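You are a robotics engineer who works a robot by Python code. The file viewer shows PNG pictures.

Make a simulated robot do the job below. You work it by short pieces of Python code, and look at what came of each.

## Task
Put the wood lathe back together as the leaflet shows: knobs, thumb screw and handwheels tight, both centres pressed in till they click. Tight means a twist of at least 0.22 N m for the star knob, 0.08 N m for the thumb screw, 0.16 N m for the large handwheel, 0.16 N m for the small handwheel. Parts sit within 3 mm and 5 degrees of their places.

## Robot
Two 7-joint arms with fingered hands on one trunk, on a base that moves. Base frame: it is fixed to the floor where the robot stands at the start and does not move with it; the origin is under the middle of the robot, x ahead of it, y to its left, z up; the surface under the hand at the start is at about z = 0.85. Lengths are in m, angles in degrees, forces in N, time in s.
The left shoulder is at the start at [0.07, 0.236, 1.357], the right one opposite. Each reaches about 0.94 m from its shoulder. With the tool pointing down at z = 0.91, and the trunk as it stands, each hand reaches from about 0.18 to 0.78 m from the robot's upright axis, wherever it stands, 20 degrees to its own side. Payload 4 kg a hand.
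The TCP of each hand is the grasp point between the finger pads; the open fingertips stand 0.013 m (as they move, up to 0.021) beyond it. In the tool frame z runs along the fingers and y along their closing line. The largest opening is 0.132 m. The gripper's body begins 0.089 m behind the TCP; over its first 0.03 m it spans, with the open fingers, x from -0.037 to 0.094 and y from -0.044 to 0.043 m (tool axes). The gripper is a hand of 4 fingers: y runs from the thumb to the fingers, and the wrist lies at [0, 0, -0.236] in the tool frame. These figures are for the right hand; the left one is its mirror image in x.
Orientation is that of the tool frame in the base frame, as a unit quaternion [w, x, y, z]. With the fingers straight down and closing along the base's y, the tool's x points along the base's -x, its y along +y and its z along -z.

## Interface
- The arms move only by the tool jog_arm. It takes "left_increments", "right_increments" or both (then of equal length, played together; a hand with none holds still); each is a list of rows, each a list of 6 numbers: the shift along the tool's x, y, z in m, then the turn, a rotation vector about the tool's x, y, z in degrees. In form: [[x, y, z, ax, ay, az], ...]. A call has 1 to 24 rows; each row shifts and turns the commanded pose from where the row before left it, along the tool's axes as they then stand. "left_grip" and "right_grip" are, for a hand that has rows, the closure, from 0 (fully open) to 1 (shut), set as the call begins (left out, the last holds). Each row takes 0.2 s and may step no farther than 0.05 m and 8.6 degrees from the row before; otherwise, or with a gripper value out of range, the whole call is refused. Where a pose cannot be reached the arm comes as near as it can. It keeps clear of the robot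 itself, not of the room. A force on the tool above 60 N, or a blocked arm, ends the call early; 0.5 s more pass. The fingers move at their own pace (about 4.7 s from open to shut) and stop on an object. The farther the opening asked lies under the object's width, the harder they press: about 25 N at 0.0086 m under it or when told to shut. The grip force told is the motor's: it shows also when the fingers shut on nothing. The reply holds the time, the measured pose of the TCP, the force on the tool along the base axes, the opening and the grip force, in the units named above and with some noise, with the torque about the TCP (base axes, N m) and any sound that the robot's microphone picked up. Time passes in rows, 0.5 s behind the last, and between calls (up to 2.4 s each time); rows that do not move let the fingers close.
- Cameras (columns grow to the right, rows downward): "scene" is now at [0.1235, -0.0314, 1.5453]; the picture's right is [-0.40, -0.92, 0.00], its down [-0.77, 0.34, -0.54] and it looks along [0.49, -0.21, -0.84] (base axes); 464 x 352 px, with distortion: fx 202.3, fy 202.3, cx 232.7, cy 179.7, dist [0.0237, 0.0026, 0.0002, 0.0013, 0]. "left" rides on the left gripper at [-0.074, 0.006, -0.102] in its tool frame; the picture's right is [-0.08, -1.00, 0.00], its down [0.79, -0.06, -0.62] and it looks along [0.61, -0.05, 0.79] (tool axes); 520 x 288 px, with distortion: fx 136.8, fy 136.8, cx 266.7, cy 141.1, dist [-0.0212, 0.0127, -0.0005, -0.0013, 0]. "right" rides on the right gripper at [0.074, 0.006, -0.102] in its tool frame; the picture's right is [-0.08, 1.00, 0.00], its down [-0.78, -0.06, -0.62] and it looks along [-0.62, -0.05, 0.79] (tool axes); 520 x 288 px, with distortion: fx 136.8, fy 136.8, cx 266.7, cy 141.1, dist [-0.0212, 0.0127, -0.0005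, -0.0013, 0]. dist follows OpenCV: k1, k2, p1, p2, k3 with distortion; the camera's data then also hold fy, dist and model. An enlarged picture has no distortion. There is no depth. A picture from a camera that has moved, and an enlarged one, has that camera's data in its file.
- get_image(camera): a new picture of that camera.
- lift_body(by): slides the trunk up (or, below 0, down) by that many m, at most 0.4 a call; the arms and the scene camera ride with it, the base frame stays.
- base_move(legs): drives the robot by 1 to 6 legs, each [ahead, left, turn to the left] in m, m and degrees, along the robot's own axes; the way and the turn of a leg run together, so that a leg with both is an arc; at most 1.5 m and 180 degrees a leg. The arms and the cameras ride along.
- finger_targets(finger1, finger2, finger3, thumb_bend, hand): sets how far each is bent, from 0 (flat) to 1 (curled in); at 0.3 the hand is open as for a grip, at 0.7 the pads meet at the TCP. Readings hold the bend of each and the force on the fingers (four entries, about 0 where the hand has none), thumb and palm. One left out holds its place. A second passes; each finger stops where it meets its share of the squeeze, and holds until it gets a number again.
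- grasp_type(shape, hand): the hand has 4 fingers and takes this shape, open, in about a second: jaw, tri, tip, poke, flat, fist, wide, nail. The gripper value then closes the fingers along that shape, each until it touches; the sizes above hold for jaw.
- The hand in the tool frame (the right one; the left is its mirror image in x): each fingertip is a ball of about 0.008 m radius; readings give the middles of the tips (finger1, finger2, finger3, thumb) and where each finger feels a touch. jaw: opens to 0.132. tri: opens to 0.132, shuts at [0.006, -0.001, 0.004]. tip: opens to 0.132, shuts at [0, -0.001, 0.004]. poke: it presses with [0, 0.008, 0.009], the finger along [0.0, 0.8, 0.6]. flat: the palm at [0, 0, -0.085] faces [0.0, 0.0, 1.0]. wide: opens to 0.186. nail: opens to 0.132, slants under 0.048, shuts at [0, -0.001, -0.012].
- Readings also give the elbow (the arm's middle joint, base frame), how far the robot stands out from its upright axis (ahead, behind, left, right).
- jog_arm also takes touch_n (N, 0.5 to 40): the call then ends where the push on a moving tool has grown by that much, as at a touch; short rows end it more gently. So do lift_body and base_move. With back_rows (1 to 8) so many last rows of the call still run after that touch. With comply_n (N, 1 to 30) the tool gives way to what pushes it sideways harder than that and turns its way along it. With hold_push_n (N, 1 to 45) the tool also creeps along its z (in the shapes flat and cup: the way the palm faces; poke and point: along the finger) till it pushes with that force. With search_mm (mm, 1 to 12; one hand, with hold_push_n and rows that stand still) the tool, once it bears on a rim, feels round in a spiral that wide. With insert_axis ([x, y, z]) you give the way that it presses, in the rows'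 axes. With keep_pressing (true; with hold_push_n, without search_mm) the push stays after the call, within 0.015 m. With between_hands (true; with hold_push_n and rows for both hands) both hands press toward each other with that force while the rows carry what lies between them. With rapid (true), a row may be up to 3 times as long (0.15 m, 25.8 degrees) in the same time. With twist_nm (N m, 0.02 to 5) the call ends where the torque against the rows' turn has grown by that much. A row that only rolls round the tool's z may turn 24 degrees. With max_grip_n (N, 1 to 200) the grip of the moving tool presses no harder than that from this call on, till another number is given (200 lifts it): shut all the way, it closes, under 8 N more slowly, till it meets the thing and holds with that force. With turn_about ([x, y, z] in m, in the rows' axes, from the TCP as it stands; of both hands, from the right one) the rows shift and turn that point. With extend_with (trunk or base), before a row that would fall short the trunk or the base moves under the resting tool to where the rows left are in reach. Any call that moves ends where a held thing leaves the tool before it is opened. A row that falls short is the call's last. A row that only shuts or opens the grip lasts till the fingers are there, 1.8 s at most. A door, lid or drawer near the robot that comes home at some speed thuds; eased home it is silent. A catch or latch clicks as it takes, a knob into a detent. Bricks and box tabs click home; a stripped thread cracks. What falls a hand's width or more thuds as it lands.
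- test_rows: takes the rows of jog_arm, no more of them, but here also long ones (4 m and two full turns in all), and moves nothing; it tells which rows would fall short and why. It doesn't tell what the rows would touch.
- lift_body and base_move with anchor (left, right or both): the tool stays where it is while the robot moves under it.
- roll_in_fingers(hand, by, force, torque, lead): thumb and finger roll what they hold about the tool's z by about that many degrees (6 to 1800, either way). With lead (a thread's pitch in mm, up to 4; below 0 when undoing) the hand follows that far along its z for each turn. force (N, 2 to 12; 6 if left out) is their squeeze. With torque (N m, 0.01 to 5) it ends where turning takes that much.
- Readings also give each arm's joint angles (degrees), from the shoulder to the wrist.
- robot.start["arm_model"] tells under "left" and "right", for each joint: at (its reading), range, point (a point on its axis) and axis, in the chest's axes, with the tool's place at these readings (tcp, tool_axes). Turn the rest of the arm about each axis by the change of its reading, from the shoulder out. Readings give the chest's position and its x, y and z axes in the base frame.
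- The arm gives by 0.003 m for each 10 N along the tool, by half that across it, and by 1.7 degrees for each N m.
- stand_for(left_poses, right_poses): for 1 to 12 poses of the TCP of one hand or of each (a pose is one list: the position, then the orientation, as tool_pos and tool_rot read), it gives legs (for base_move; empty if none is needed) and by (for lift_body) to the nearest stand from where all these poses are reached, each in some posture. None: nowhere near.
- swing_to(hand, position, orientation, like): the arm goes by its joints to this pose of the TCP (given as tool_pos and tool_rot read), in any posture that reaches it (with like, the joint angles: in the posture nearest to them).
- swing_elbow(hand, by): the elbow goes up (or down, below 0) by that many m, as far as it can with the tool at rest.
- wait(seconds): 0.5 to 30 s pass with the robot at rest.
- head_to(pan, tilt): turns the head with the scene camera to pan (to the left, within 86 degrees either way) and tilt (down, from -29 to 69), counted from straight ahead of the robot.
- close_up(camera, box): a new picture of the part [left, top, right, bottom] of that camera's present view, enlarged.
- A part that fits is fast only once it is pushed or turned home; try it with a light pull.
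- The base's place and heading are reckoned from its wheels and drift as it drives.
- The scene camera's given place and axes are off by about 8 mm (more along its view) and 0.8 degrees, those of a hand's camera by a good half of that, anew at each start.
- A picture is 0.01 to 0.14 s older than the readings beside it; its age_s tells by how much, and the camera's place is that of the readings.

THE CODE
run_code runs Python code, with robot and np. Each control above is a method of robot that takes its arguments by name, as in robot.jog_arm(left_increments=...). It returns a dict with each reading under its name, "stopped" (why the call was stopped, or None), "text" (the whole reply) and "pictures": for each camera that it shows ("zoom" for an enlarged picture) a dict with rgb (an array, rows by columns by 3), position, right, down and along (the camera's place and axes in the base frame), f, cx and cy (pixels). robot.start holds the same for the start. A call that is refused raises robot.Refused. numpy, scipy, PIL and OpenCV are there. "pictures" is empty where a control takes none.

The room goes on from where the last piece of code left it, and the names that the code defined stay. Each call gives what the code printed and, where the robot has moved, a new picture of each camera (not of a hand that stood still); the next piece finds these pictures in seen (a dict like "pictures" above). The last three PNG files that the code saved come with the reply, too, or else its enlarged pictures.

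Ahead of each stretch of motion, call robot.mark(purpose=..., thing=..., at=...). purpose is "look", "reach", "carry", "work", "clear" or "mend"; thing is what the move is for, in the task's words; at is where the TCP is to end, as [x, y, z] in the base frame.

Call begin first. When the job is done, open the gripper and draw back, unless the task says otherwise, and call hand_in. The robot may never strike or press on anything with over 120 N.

Request:
begin()

```text
The code runs in /workdir/runs/start0.
time_s: 0.0
left_tool_pos: [0.4056, 0.0682, 1.2679]
left_tool_rot: [-0.001, 0.0, 1.0, 0.0]
left_wrist_force: [0.3, -1.3, 0.3]
left_moment: [0.04, 0.0, -0.02]
left_width: 0.1316
left_grip_force: 0.1
left_shape: jaw
left_bend: [0.3, 0.3, 0.3, 0.3]
left_finger forces: [0.0, 0.1, 0.0, 0.1, 0.1, 0.1]
left_fingertips: [[-0.0231, 0.0736, 0.0058], [-0.0007, 0.0733, 0.005], [0.0232, 0.0742, 0.0043], [0.0003, -0.0759, 0.0041]]
left_joint angles: [132.4, 24.3, -96.9, 116.5, -82.0, 39.2, -87.3]
left_elbow: [0.3147, 0.3515, 1.5805]
right_tool_pos: [0.4633, -0.331, 1.2455]
right_tool_rot: [-0.001, -0.001, 1.0, 0.0]
right_wrist_force: [-0.2, 0.9, 0.9]
right_moment: [-0.01, 0.01, -0.02]
right_width: 0.132
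right_grip_force: 0.1
right_shape: jaw
right_bend: [0.3, 0.3, 0.3, 0.3]
right_finger forces: [0.1, 0.0, 0.1, 0.0, 0.1, 0.1]
right_fingertips: [[0.023, 0.074, 0.0044], [0.0001, 0.074, 0.0047], [-0.0235, 0.0736, 0.0046], [-0.0003, -0.0747, 0.0034]]
right_joint angles: [-23.3, 135.8, 34.6, 112.6, -73.8, 38.4, 51.5]
right_elbow: [0.1974, -0.4642, 1.5845]
trunk travel left (down, up): [-0.837, 0.103]
robot x, y, heading: [0.0015, 0.0037, 0.2]
stands out: [0.519, 0.288, 0.412, 0.551]
chest position: [0.0037, -0.0011, 1.3568]
chest axes: [[1.0, 0.0, -0.003], [0.0, 1.0, 0.0008], [0.003, -0.0008, 1.0]]
head pan, tilt: [-23.6, 57.5]
at 0 s; pictures: scene, right, left
```

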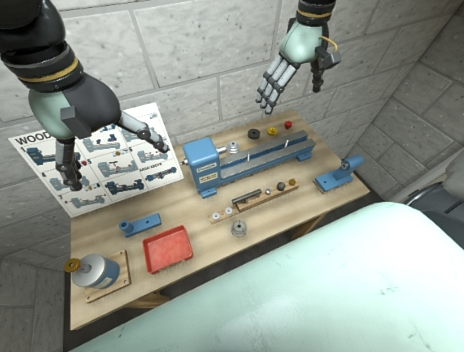

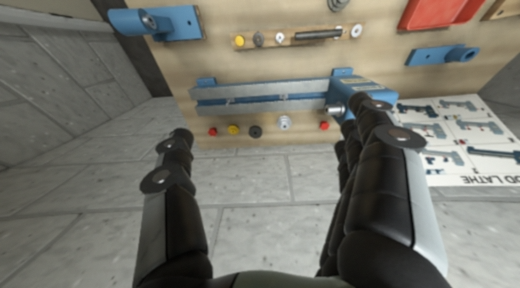

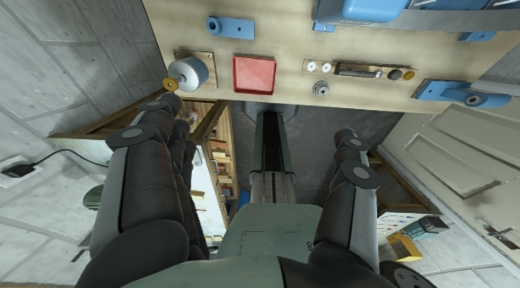

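```python
from PIL import Image
import json
print(robot.start.keys())
print(robot.start['arm_model'])
def save(p,name,scale=1):
    im=Image.fromarray(np.asarray(p['rgb']).astype(np.uint8))
    if scale!=1: im=im.resize((int(im.width*scale),int(im.height*scale)),Image.LANCZOS)
    im.save(name)
r=robot.close_up(camera='scene',box=[0,95,190,225])
print(r.keys()); p=r['pictures']['zoom']; print({k:(v if k!='rgb' else v.shape) for k,v in p.items()})
save(p,'a.png')
r=robot.close_up(camera='right',box=[390,85,520,195]);save(r['pictures']['zoom'],'b.png')
r=robot.close_up(camera='scene',box=[170,100,380,250]);save(r['pictures']['zoom'],'c.png')
```

```text
dict_keys(['stopped', 'text', 'time_s', 'left_tool_pos', 'left_tool_rot', 'left_wrist_force', 'left_moment', 'left_width', 'left_grip_force', 'left_shape', 'left_bend', 'left_finger forces', 'left_fingertips', 'left_joint angles', 'left_elbow', 'right_tool_pos', 'right_tool_rot', 'right_wrist_force', 'right_moment', 'right_width', 'right_grip_force', 'right_shape', 'right_bend', 'right_finger forces', 'right_fingertips', 'right_joint angles', 'right_elbow', 'trunk travel left (down, up)', 'robot x, y, heading', 'stands out', 'chest position', 'chest axes', 'head pan, tilt', 'pictures', 'arm_model'])
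{'left': {'at': [132.42, 24.27, -96.88, 116.55, -82.01, 39.2, -87.26], 'range': [[-66.0, 170.0], [-23.0, 147.0], [-147.0, 147.0], [2.0, 144.0], [-84.0, 84.0], [-115.0, 115.0], [-172.0, 172.0]], 'point': [[0.0659, 0.1634, 0.0003], [0.0659, 0.2366, 0.0003], [0.1359, 0.2795, 0.0645], [0.311, 0.3512, 0.2204], [0.3468, 0.0717, 0.2104], [0.3967, 0.0694, 0.1499], [0.3969, 0.0693, 0.0949]], 'axis': [[0.0, -1.0, 0.0008], [-0.6767, 0.0006, 0.7362], [-0.6711, -0.4116, -0.6166], [0.6356, 0.1086, -0.7643], [-0.7709, 0.0362, -0.6359], [0.0474, 0.9989, -0.0005], [-0.0049, 0.0008, 1.0]], 'slides': [False, False, False, False, False, False, False], 'tcp': [0.3978, 0.0692, -0.0865], 'tool_axes': [[-1.0, -0.0005, -0.0049], [-0.0005, 1.0, -0.0008], [0.0049, -0.0008, -1.0]]}, 'right': {'at': [-23.26, 135.78, 34.62, 112.59, -73.81, 38.42, 51.55], 'range': [[-66.0, 170.0], [-23.0, 147.0], [-147.0, 147.0], [2.0, 144.0], [-84.0, 84.0], [-115.0, 115.0], [-172.0, 172.0]], 'point': [[0.0659, -0.1611, 0.0006], [0.0659, -0.2344, 0.0007], [0.0952, -0.307, 0.0694], [0.1922, -0.4636, 0.2312], [0.4171, -0.2986, 0.1905], [0.4556, -0.329, 0.1292], [0.4559, -0.3291, 0.0742]], 'axis': [[0.0, -1.0, 0.0008], [-0.9199, 0.0003, 0.3922], [0.2811, -0.6968, 0.6599], [-0.2975, 0.5905, 0.7502], [0.61, -0.487, 0.6251], [0.6224, 0.7827, 0.0023], [0.0051, -0.0011, -1.0]], 'slides': [False, False, False, False, False, False, False], 'tcp': [0.4568, -0.3293, -0.1071], 'tool_axes': [[-1.0, 0.0007, -0.0051], [0.0007, 1.0, -0.001], [0.0051, -0.0011, -1.0]]}}
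dict_keys(['stopped', 'text', '2.53 times; it has an f, cx and cy of its own', 'pictures'])
{'position': array([ 0.1235, -0.0314,  1.5453]), 'right': array([-4.002e-01, -9.164e-01,  4.000e-04]), 'down': array([-0.7741,  0.3378, -0.5354]), 'along': array([ 0.4905, -0.2146, -0.8446]), 'f': 511.6, 'cx': 571.4, 'cy': 226.6, 'age_s': 0.038, 'rgb': (354, 464, 3)}
at 0 s; pictures: a.png, b.png, c.png
```

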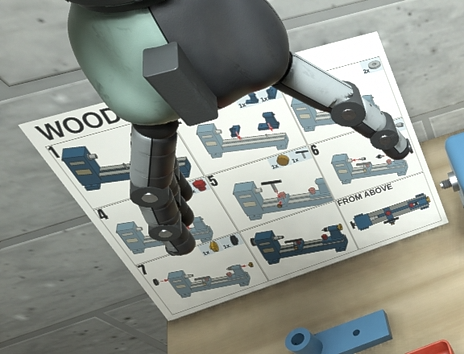

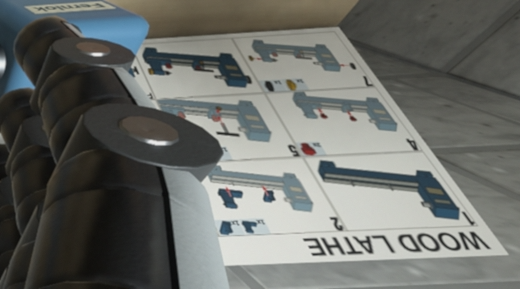

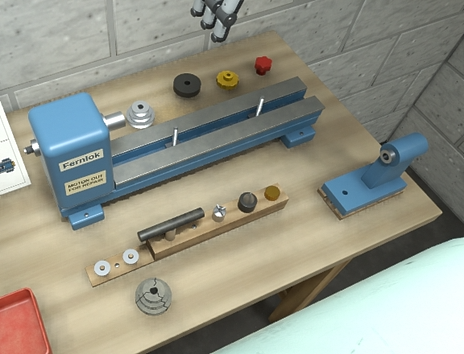

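```python
def zoom(cam,box,name=None,scale=2):
    r=robot.close_up(camera=cam,box=[int(b) for b in box]); p=r['pictures']['zoom']
    if name: save(p,name,scale)
    return p
zoom('scene',[15,135,92,193],'a.png')
zoom('scene',[70,110,147,168],'b.png')
zoom('scene',[80,145,157,203],'c.png')
```

```text
at 0 s; pictures: a.png, b.png, c.png
```

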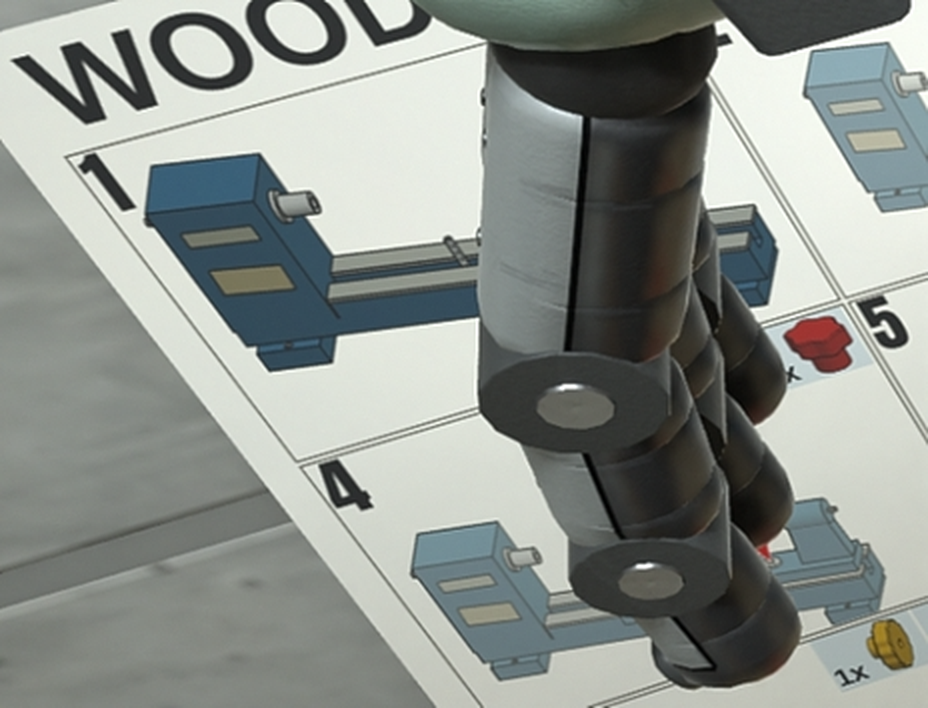

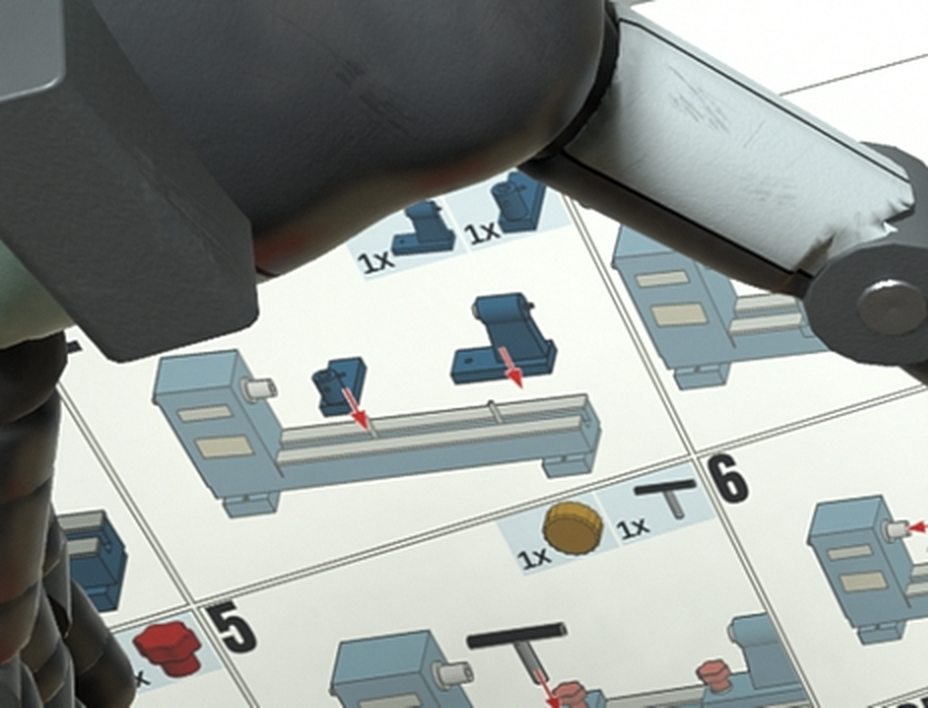

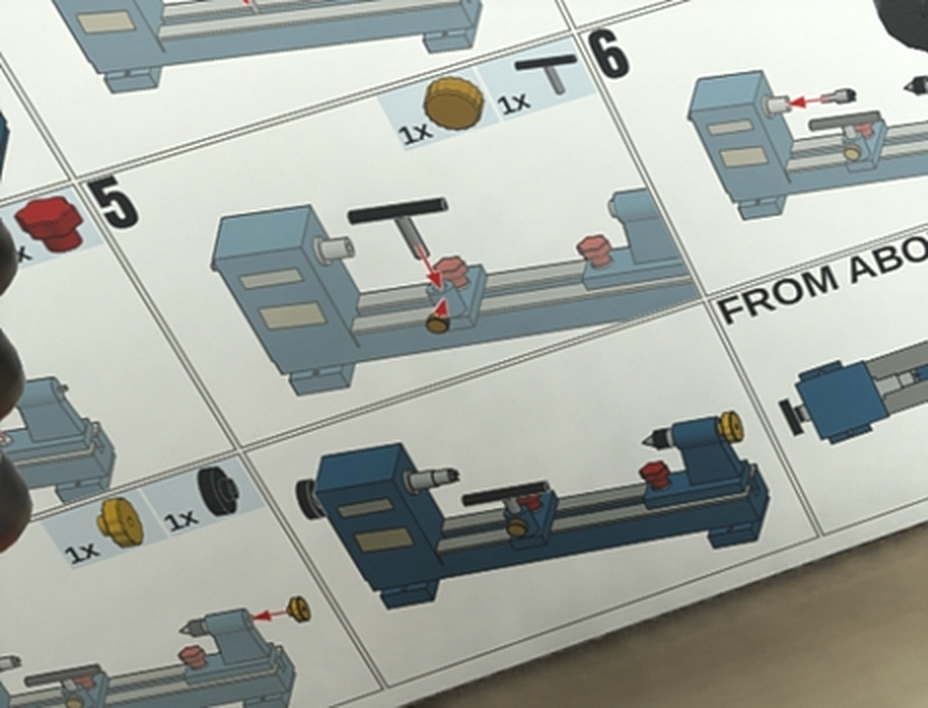

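```python
zoom('scene',[115,140,192,198],'a.png')
zoom('scene',[45,165,122,223],'b.png')
zoom('scene',[105,98,182,156],'c.png')
```

```text
at 0 s; pictures: a.png, b.png, c.png
```

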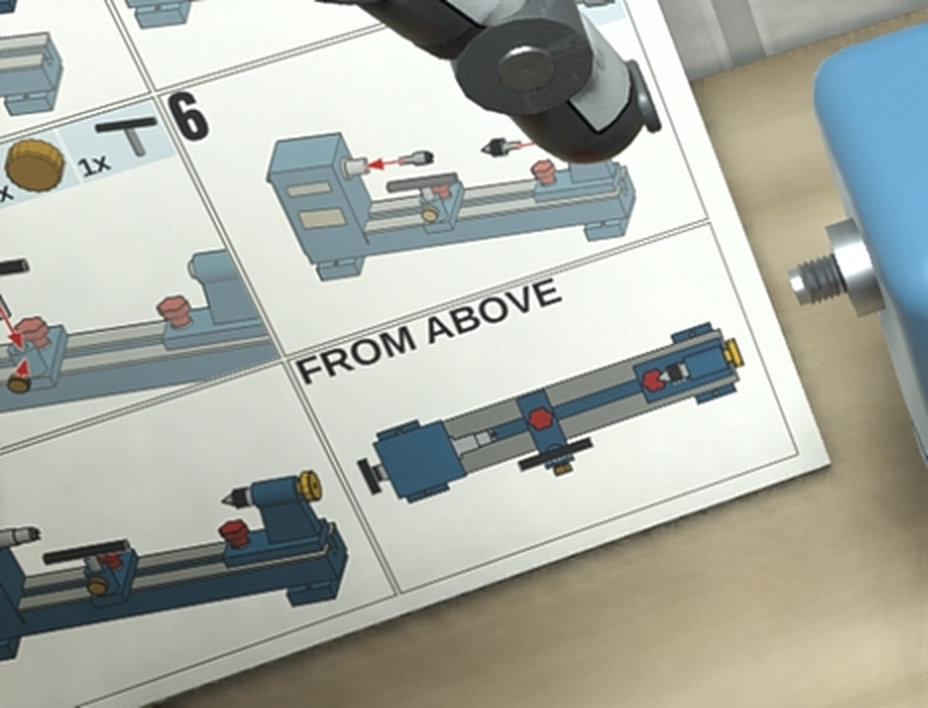

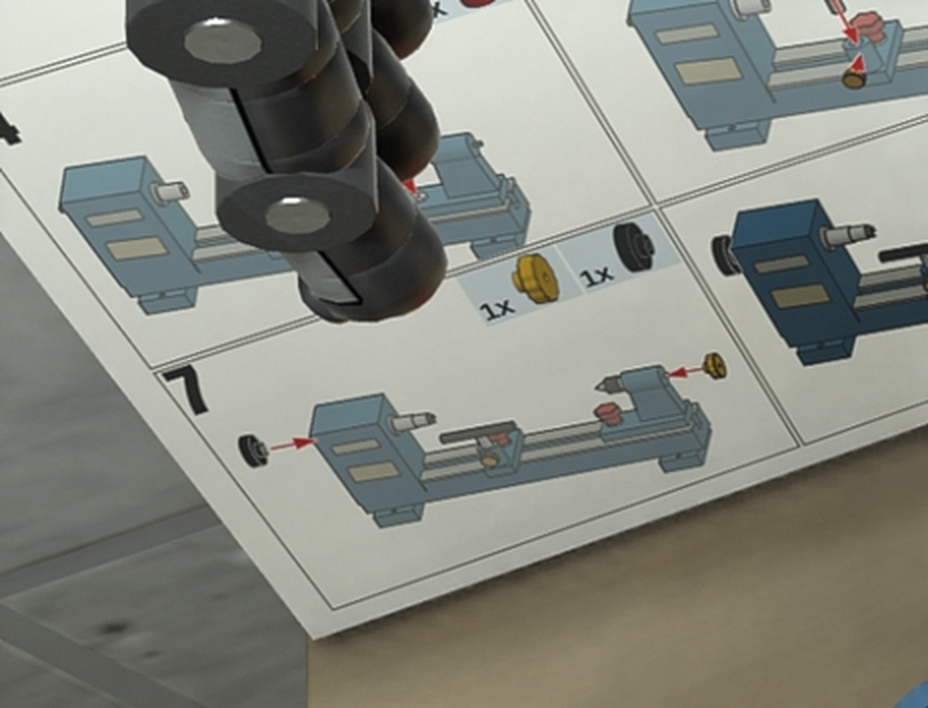

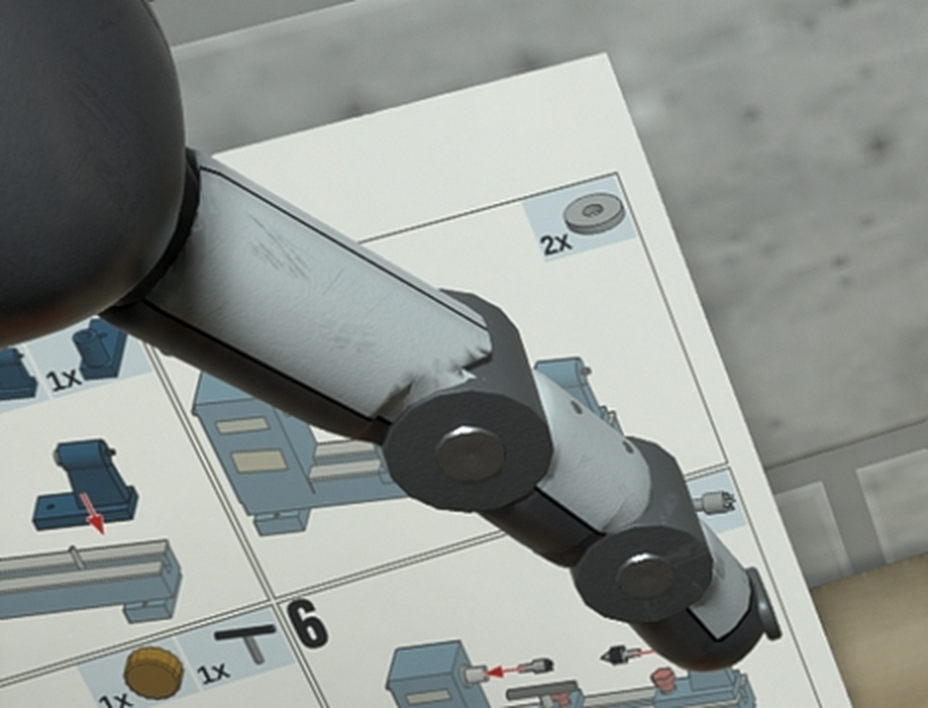

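```python
Z={}
Z['s_rack1']=zoom('scene',[200,180,277,238],'a.png')
Z['s_rack2']=zoom('scene',[240,160,317,218],'b.png')
Z['s_tail']=zoom('scene',[300,145,377,203],'c.png')
```

```text
at 0 s; pictures: a.png, b.png, c.png
```

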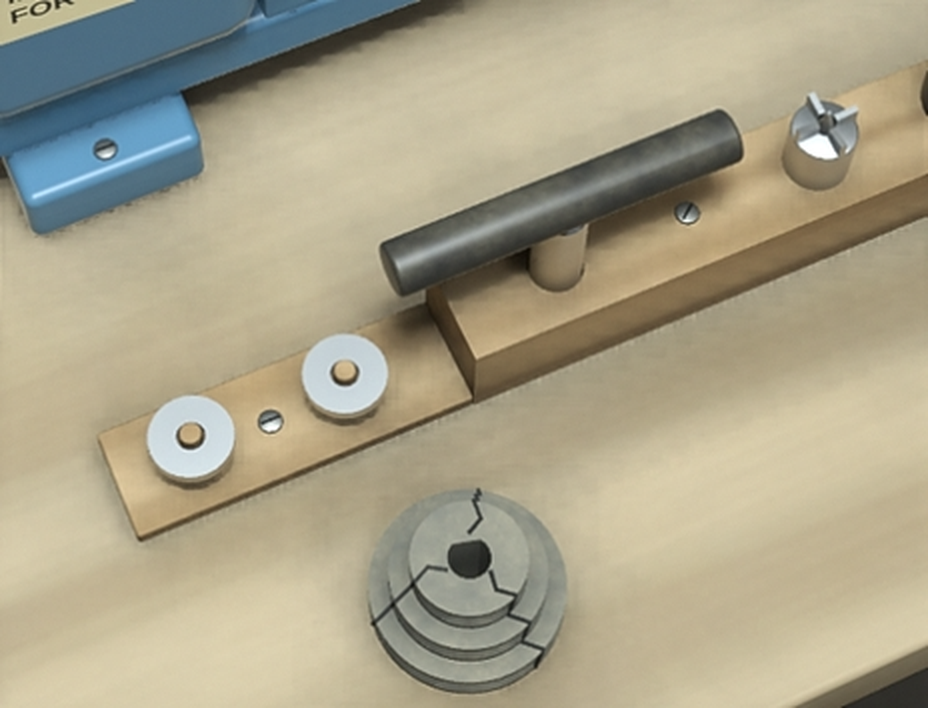

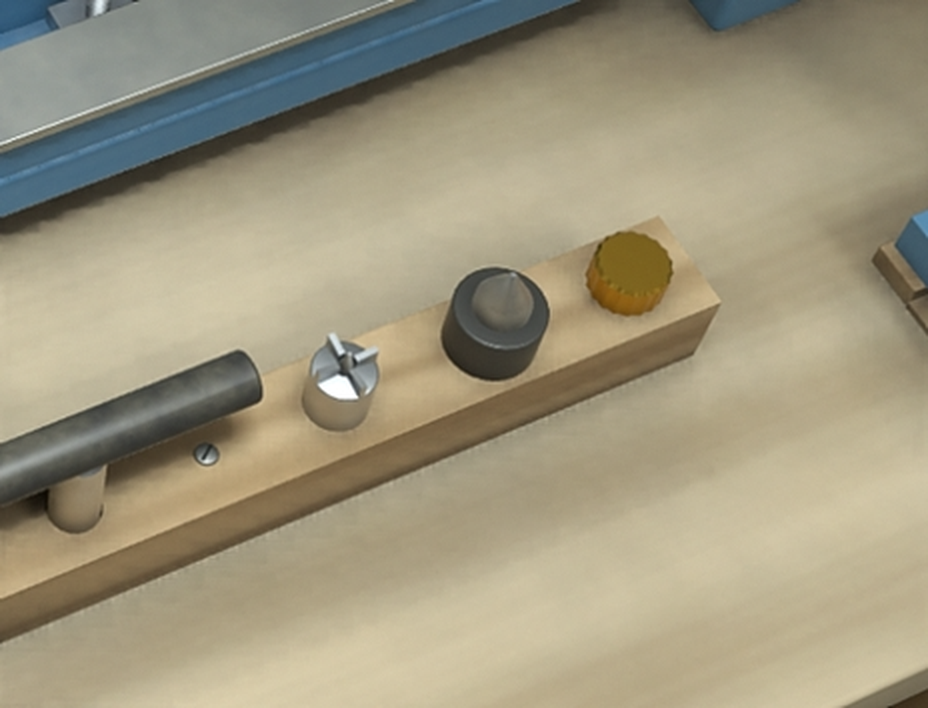

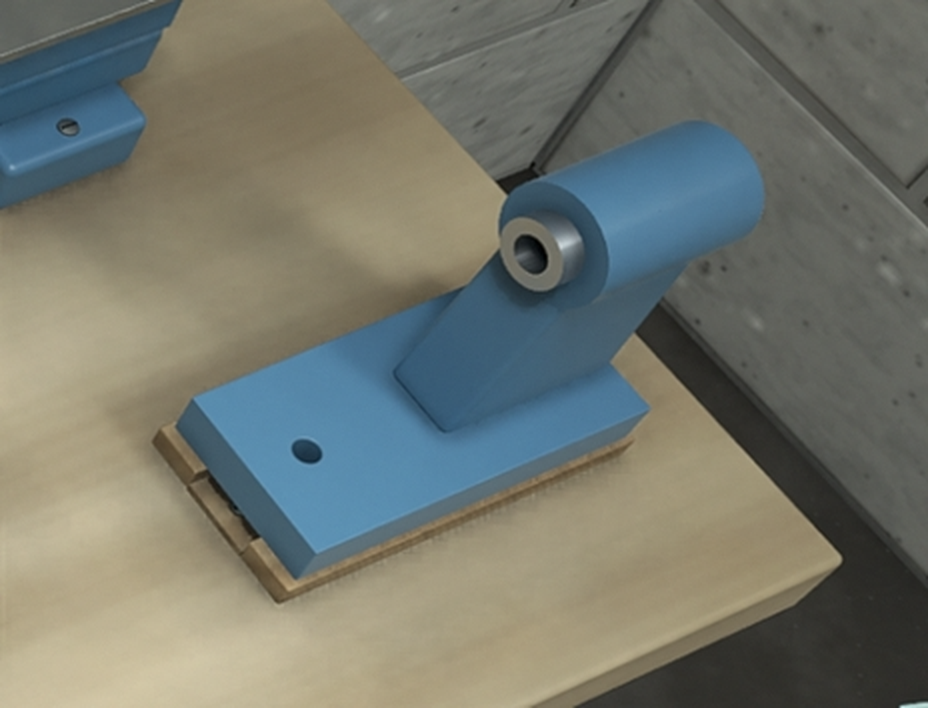

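```python
Z['s_bed1']=zoom('scene',[175,130,252,188],'a.png')
Z['s_bed2']=zoom('scene',[243,113,320,171],'b.png')
Z['s_banjo']=zoom('scene',[105,195,182,253],'c.png')
```

```text
at 0 s; pictures: a.png, b.png, c.png
```

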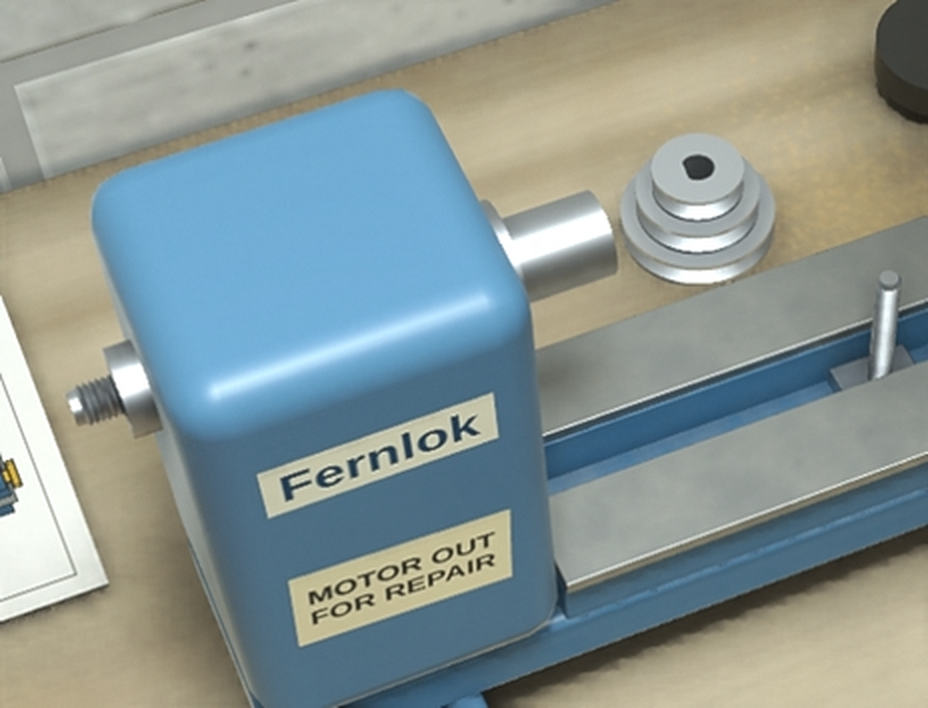

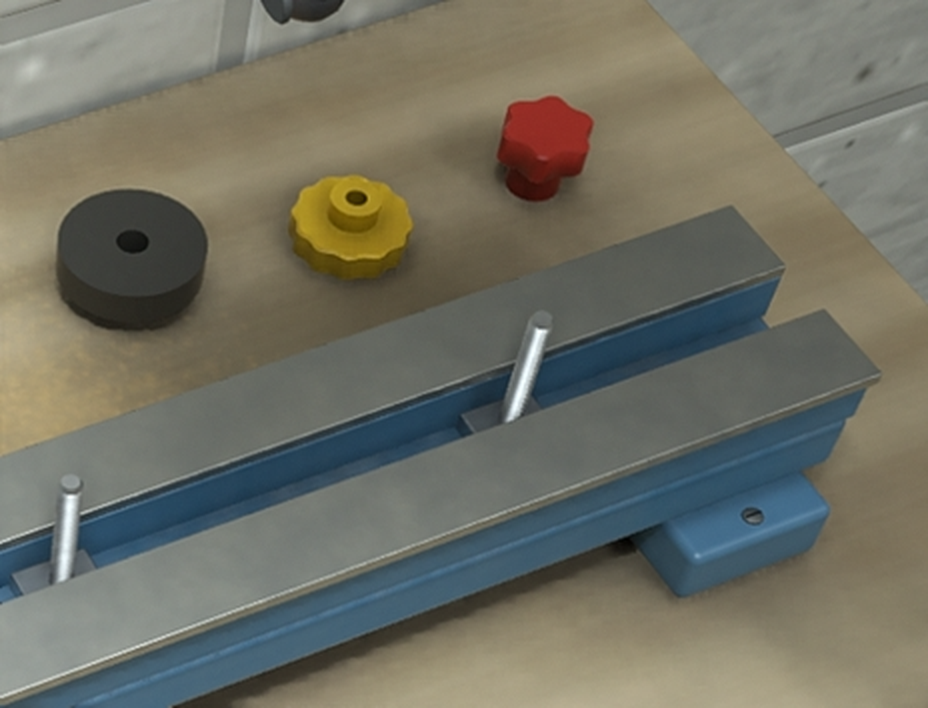

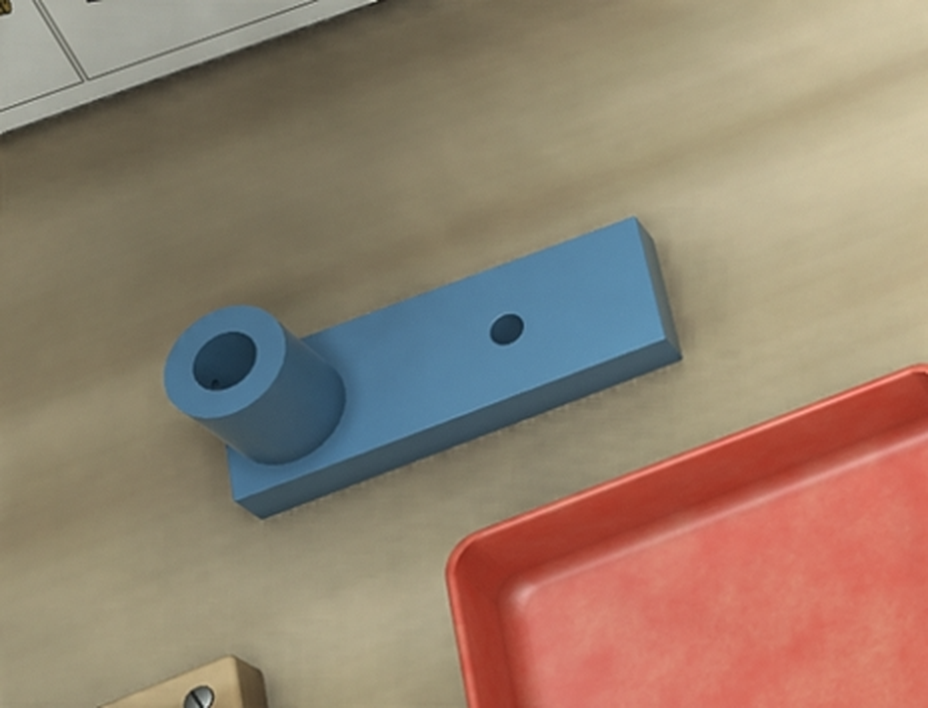

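```python
Z['r_tail']=zoom('right',[100,0,210,61],'a.png')
Z['r_rack']=zoom('right',[225,0,375,83],'b.png')
Z['r_bed']=zoom('right',[185,62,355,156],'c.png')
```

```text
at 0 s; pictures: a.png, b.png, c.png
```

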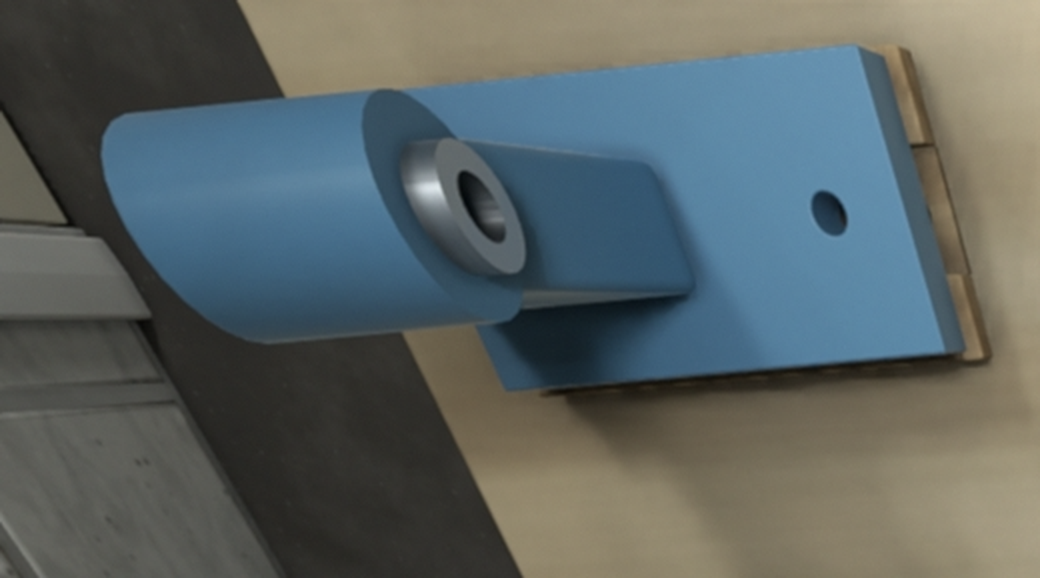

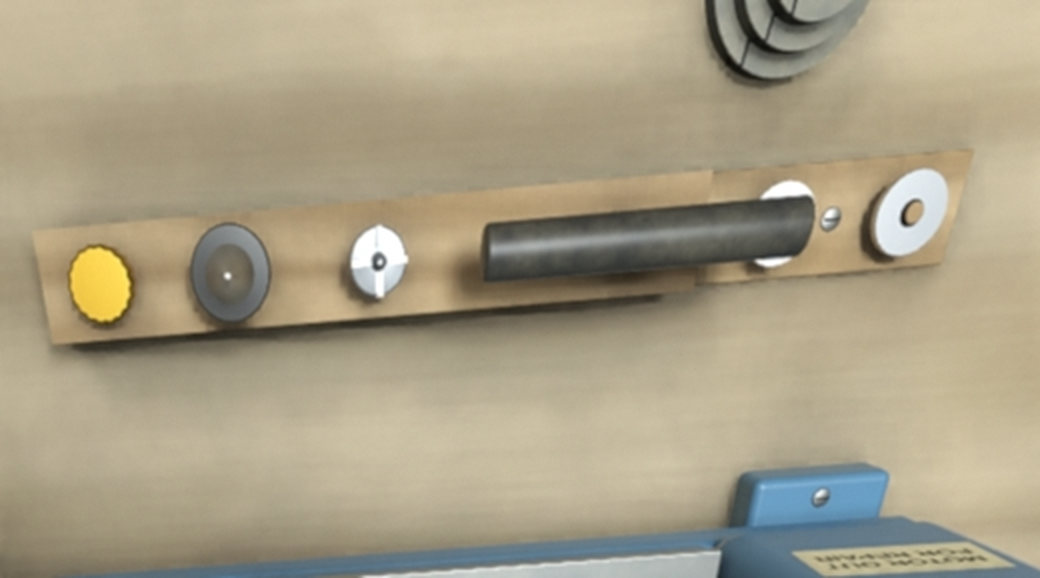

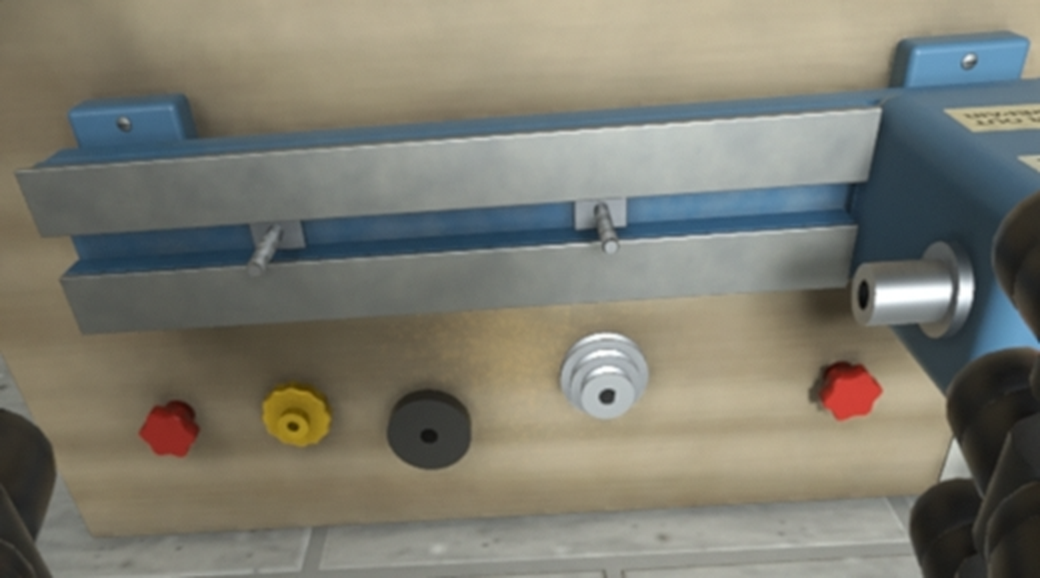

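```python
Z['l_banjo']=zoom('left',[190,4,277,52],'a.png')
Z['l_rack']=zoom('left',[298,40,422,108],'b.png')
Z['l_tail']=zoom('left',[410,65,520,126],'c.png')
```

```text
at 0 s; pictures: a.png, b.png, c.png
```

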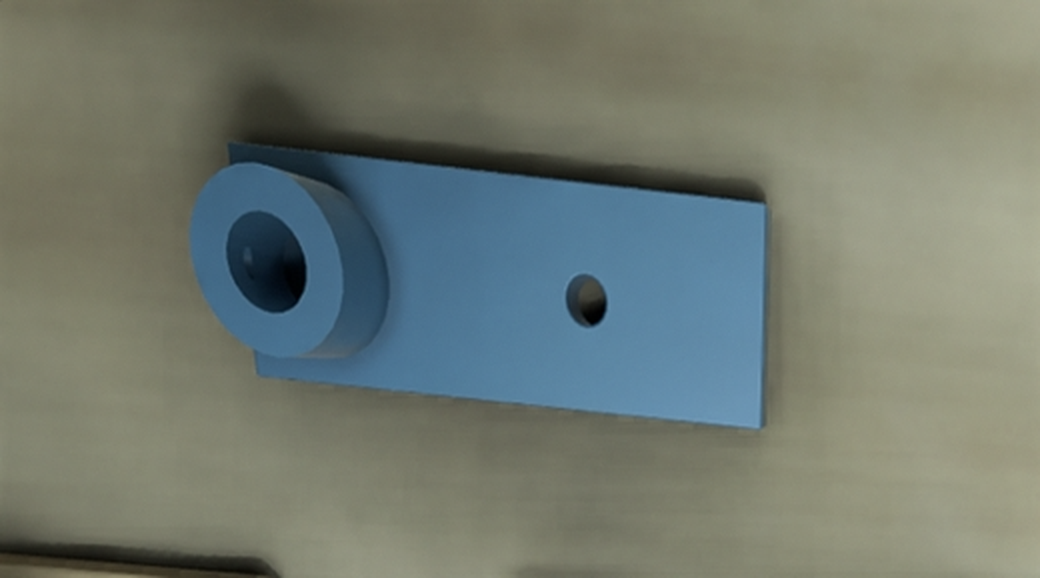

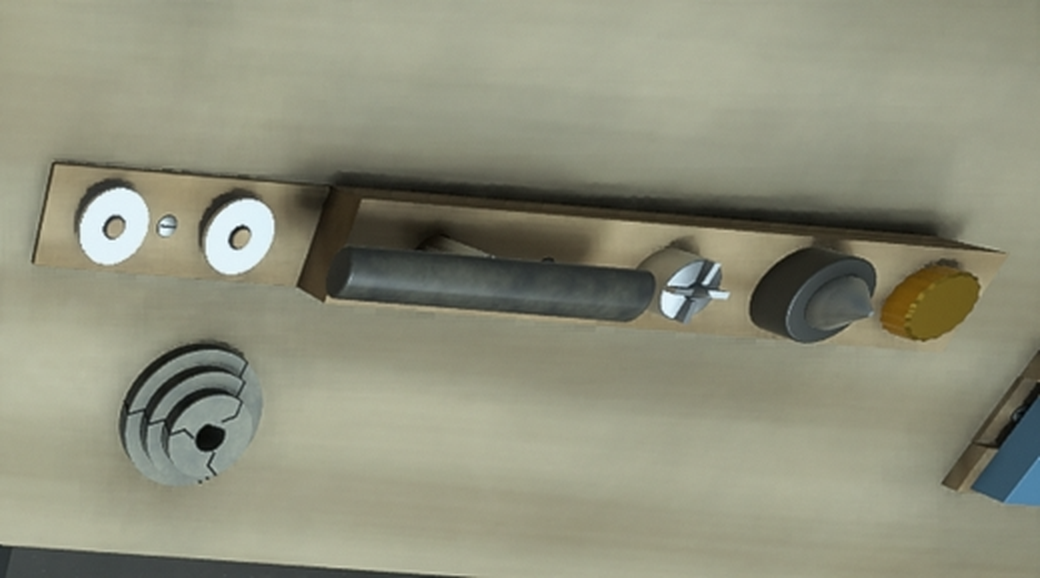

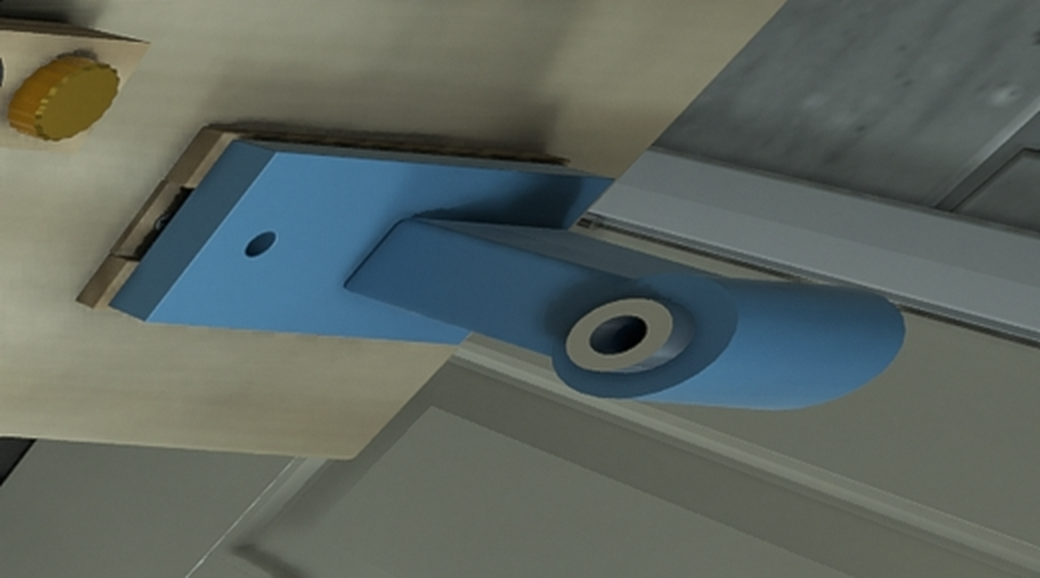

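```python
Z['s_motor']=zoom('scene',[58,245,135,303],'a.png')
Z['r_wheels']=zoom('right',[195,105,282,153],'b.png')
Z['r_head']=zoom('right',[272,92,359,140],'c.png')
for k,p in Z.items(): print(k,p['position'],p['f'],p['cx'],p['cy'],p['rgb'].shape,p['along'])
print({k:(v if k!='rgb' else 0) for k,v in robot.start['pictures']['right'].items()})
```

```text
s_rack1 [ 0.1235 -0.0314  1.5453] 1220.7 197.1 0.6 (354, 464, 3) [ 0.4905 -0.2146 -0.8446]
s_rack2 [ 0.1235 -0.0314  1.5453] 1225.9 -44.1 120.9 (354, 464, 3) [ 0.4905 -0.2146 -0.8446]
s_tail [ 0.1235 -0.0314  1.5453] 1241.1 -409.6 211.8 (354, 464, 3) [ 0.4905 -0.2146 -0.8446]
s_bed1 [ 0.1235 -0.0314  1.5453] 1220.7 347.5 301.7 (354, 464, 3) [ 0.4905 -0.2146 -0.8446]
s_bed2 [ 0.1235 -0.0314  1.5453] 1227.2 -62.3 404.9 (354, 464, 3) [ 0.4905 -0.2146 -0.8446]
s_banjo [ 0.1235 -0.0314  1.5453] 1231.1 771.3 -91.2 (354, 464, 3) [ 0.4905 -0.2146 -0.8446]
r_tail [ 0.3904 -0.3251  1.3481] 635.8 775.6 658.1 (289, 520, 3) [ 0.6136 -0.0481 -0.7882]
r_rack [ 0.3904 -0.3251  1.3481] 469.8 143.6 488.4 (289, 520, 3) [ 0.6136 -0.0481 -0.7882]
r_bed [ 0.3904 -0.3251  1.3481] 415.1 249.1 242.5 (289, 520, 3) [ 0.6136 -0.0481 -0.7882]
l_banjo [0.4805 0.0717 1.3692] 811.6 457.1 819.6 (289, 520, 3) [-0.6166 -0.047  -0.7858]
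l_rack [0.4805 0.0717 1.3692] 567.6 -130.3 424.6 (289, 520, 3) [-0.6166 -0.047  -0.7858]
l_tail [0.4805 0.0717 1.3692] 634.1 -633.4 354.4 (289, 520, 3) [-0.6166 -0.047  -0.7858]
s_motor [ 0.1235 -0.0314  1.5453] 1246.4 1057.8 -394.8 (354, 464, 3) [ 0.4905 -0.2146 -0.8446]
r_wheels [ 0.3904 -0.3251  1.3481] 814.7 428.5 216.7 (289, 520, 3) [ 0.6136 -0.0481 -0.7882]
r_head [ 0.3904 -0.3251  1.3481] 808.5 -31.3 294.0 (289, 520, 3) [ 0.6136 -0.0481 -0.7882]
{'position': array([ 0.3904, -0.3251,  1.3481]), 'right': array([7.850e-02, 9.969e-01, 2.000e-04]), 'down': array([ 0.7858, -0.0621,  0.6154]), 'along': array([ 0.6136, -0.0481, -0.7882]), 'f': 136.8, 'cx': 266.7, 'cy': 141.1, 'fy': 136.8, 'dist': array([-0.0212,  0.0127, -0.0005, -0.0013,  0.    ]), 'model': 'radial', 'age_s': 0.022, 'rgb': 0}
at 0 s; pictures: a.png, b.png, c.png
```

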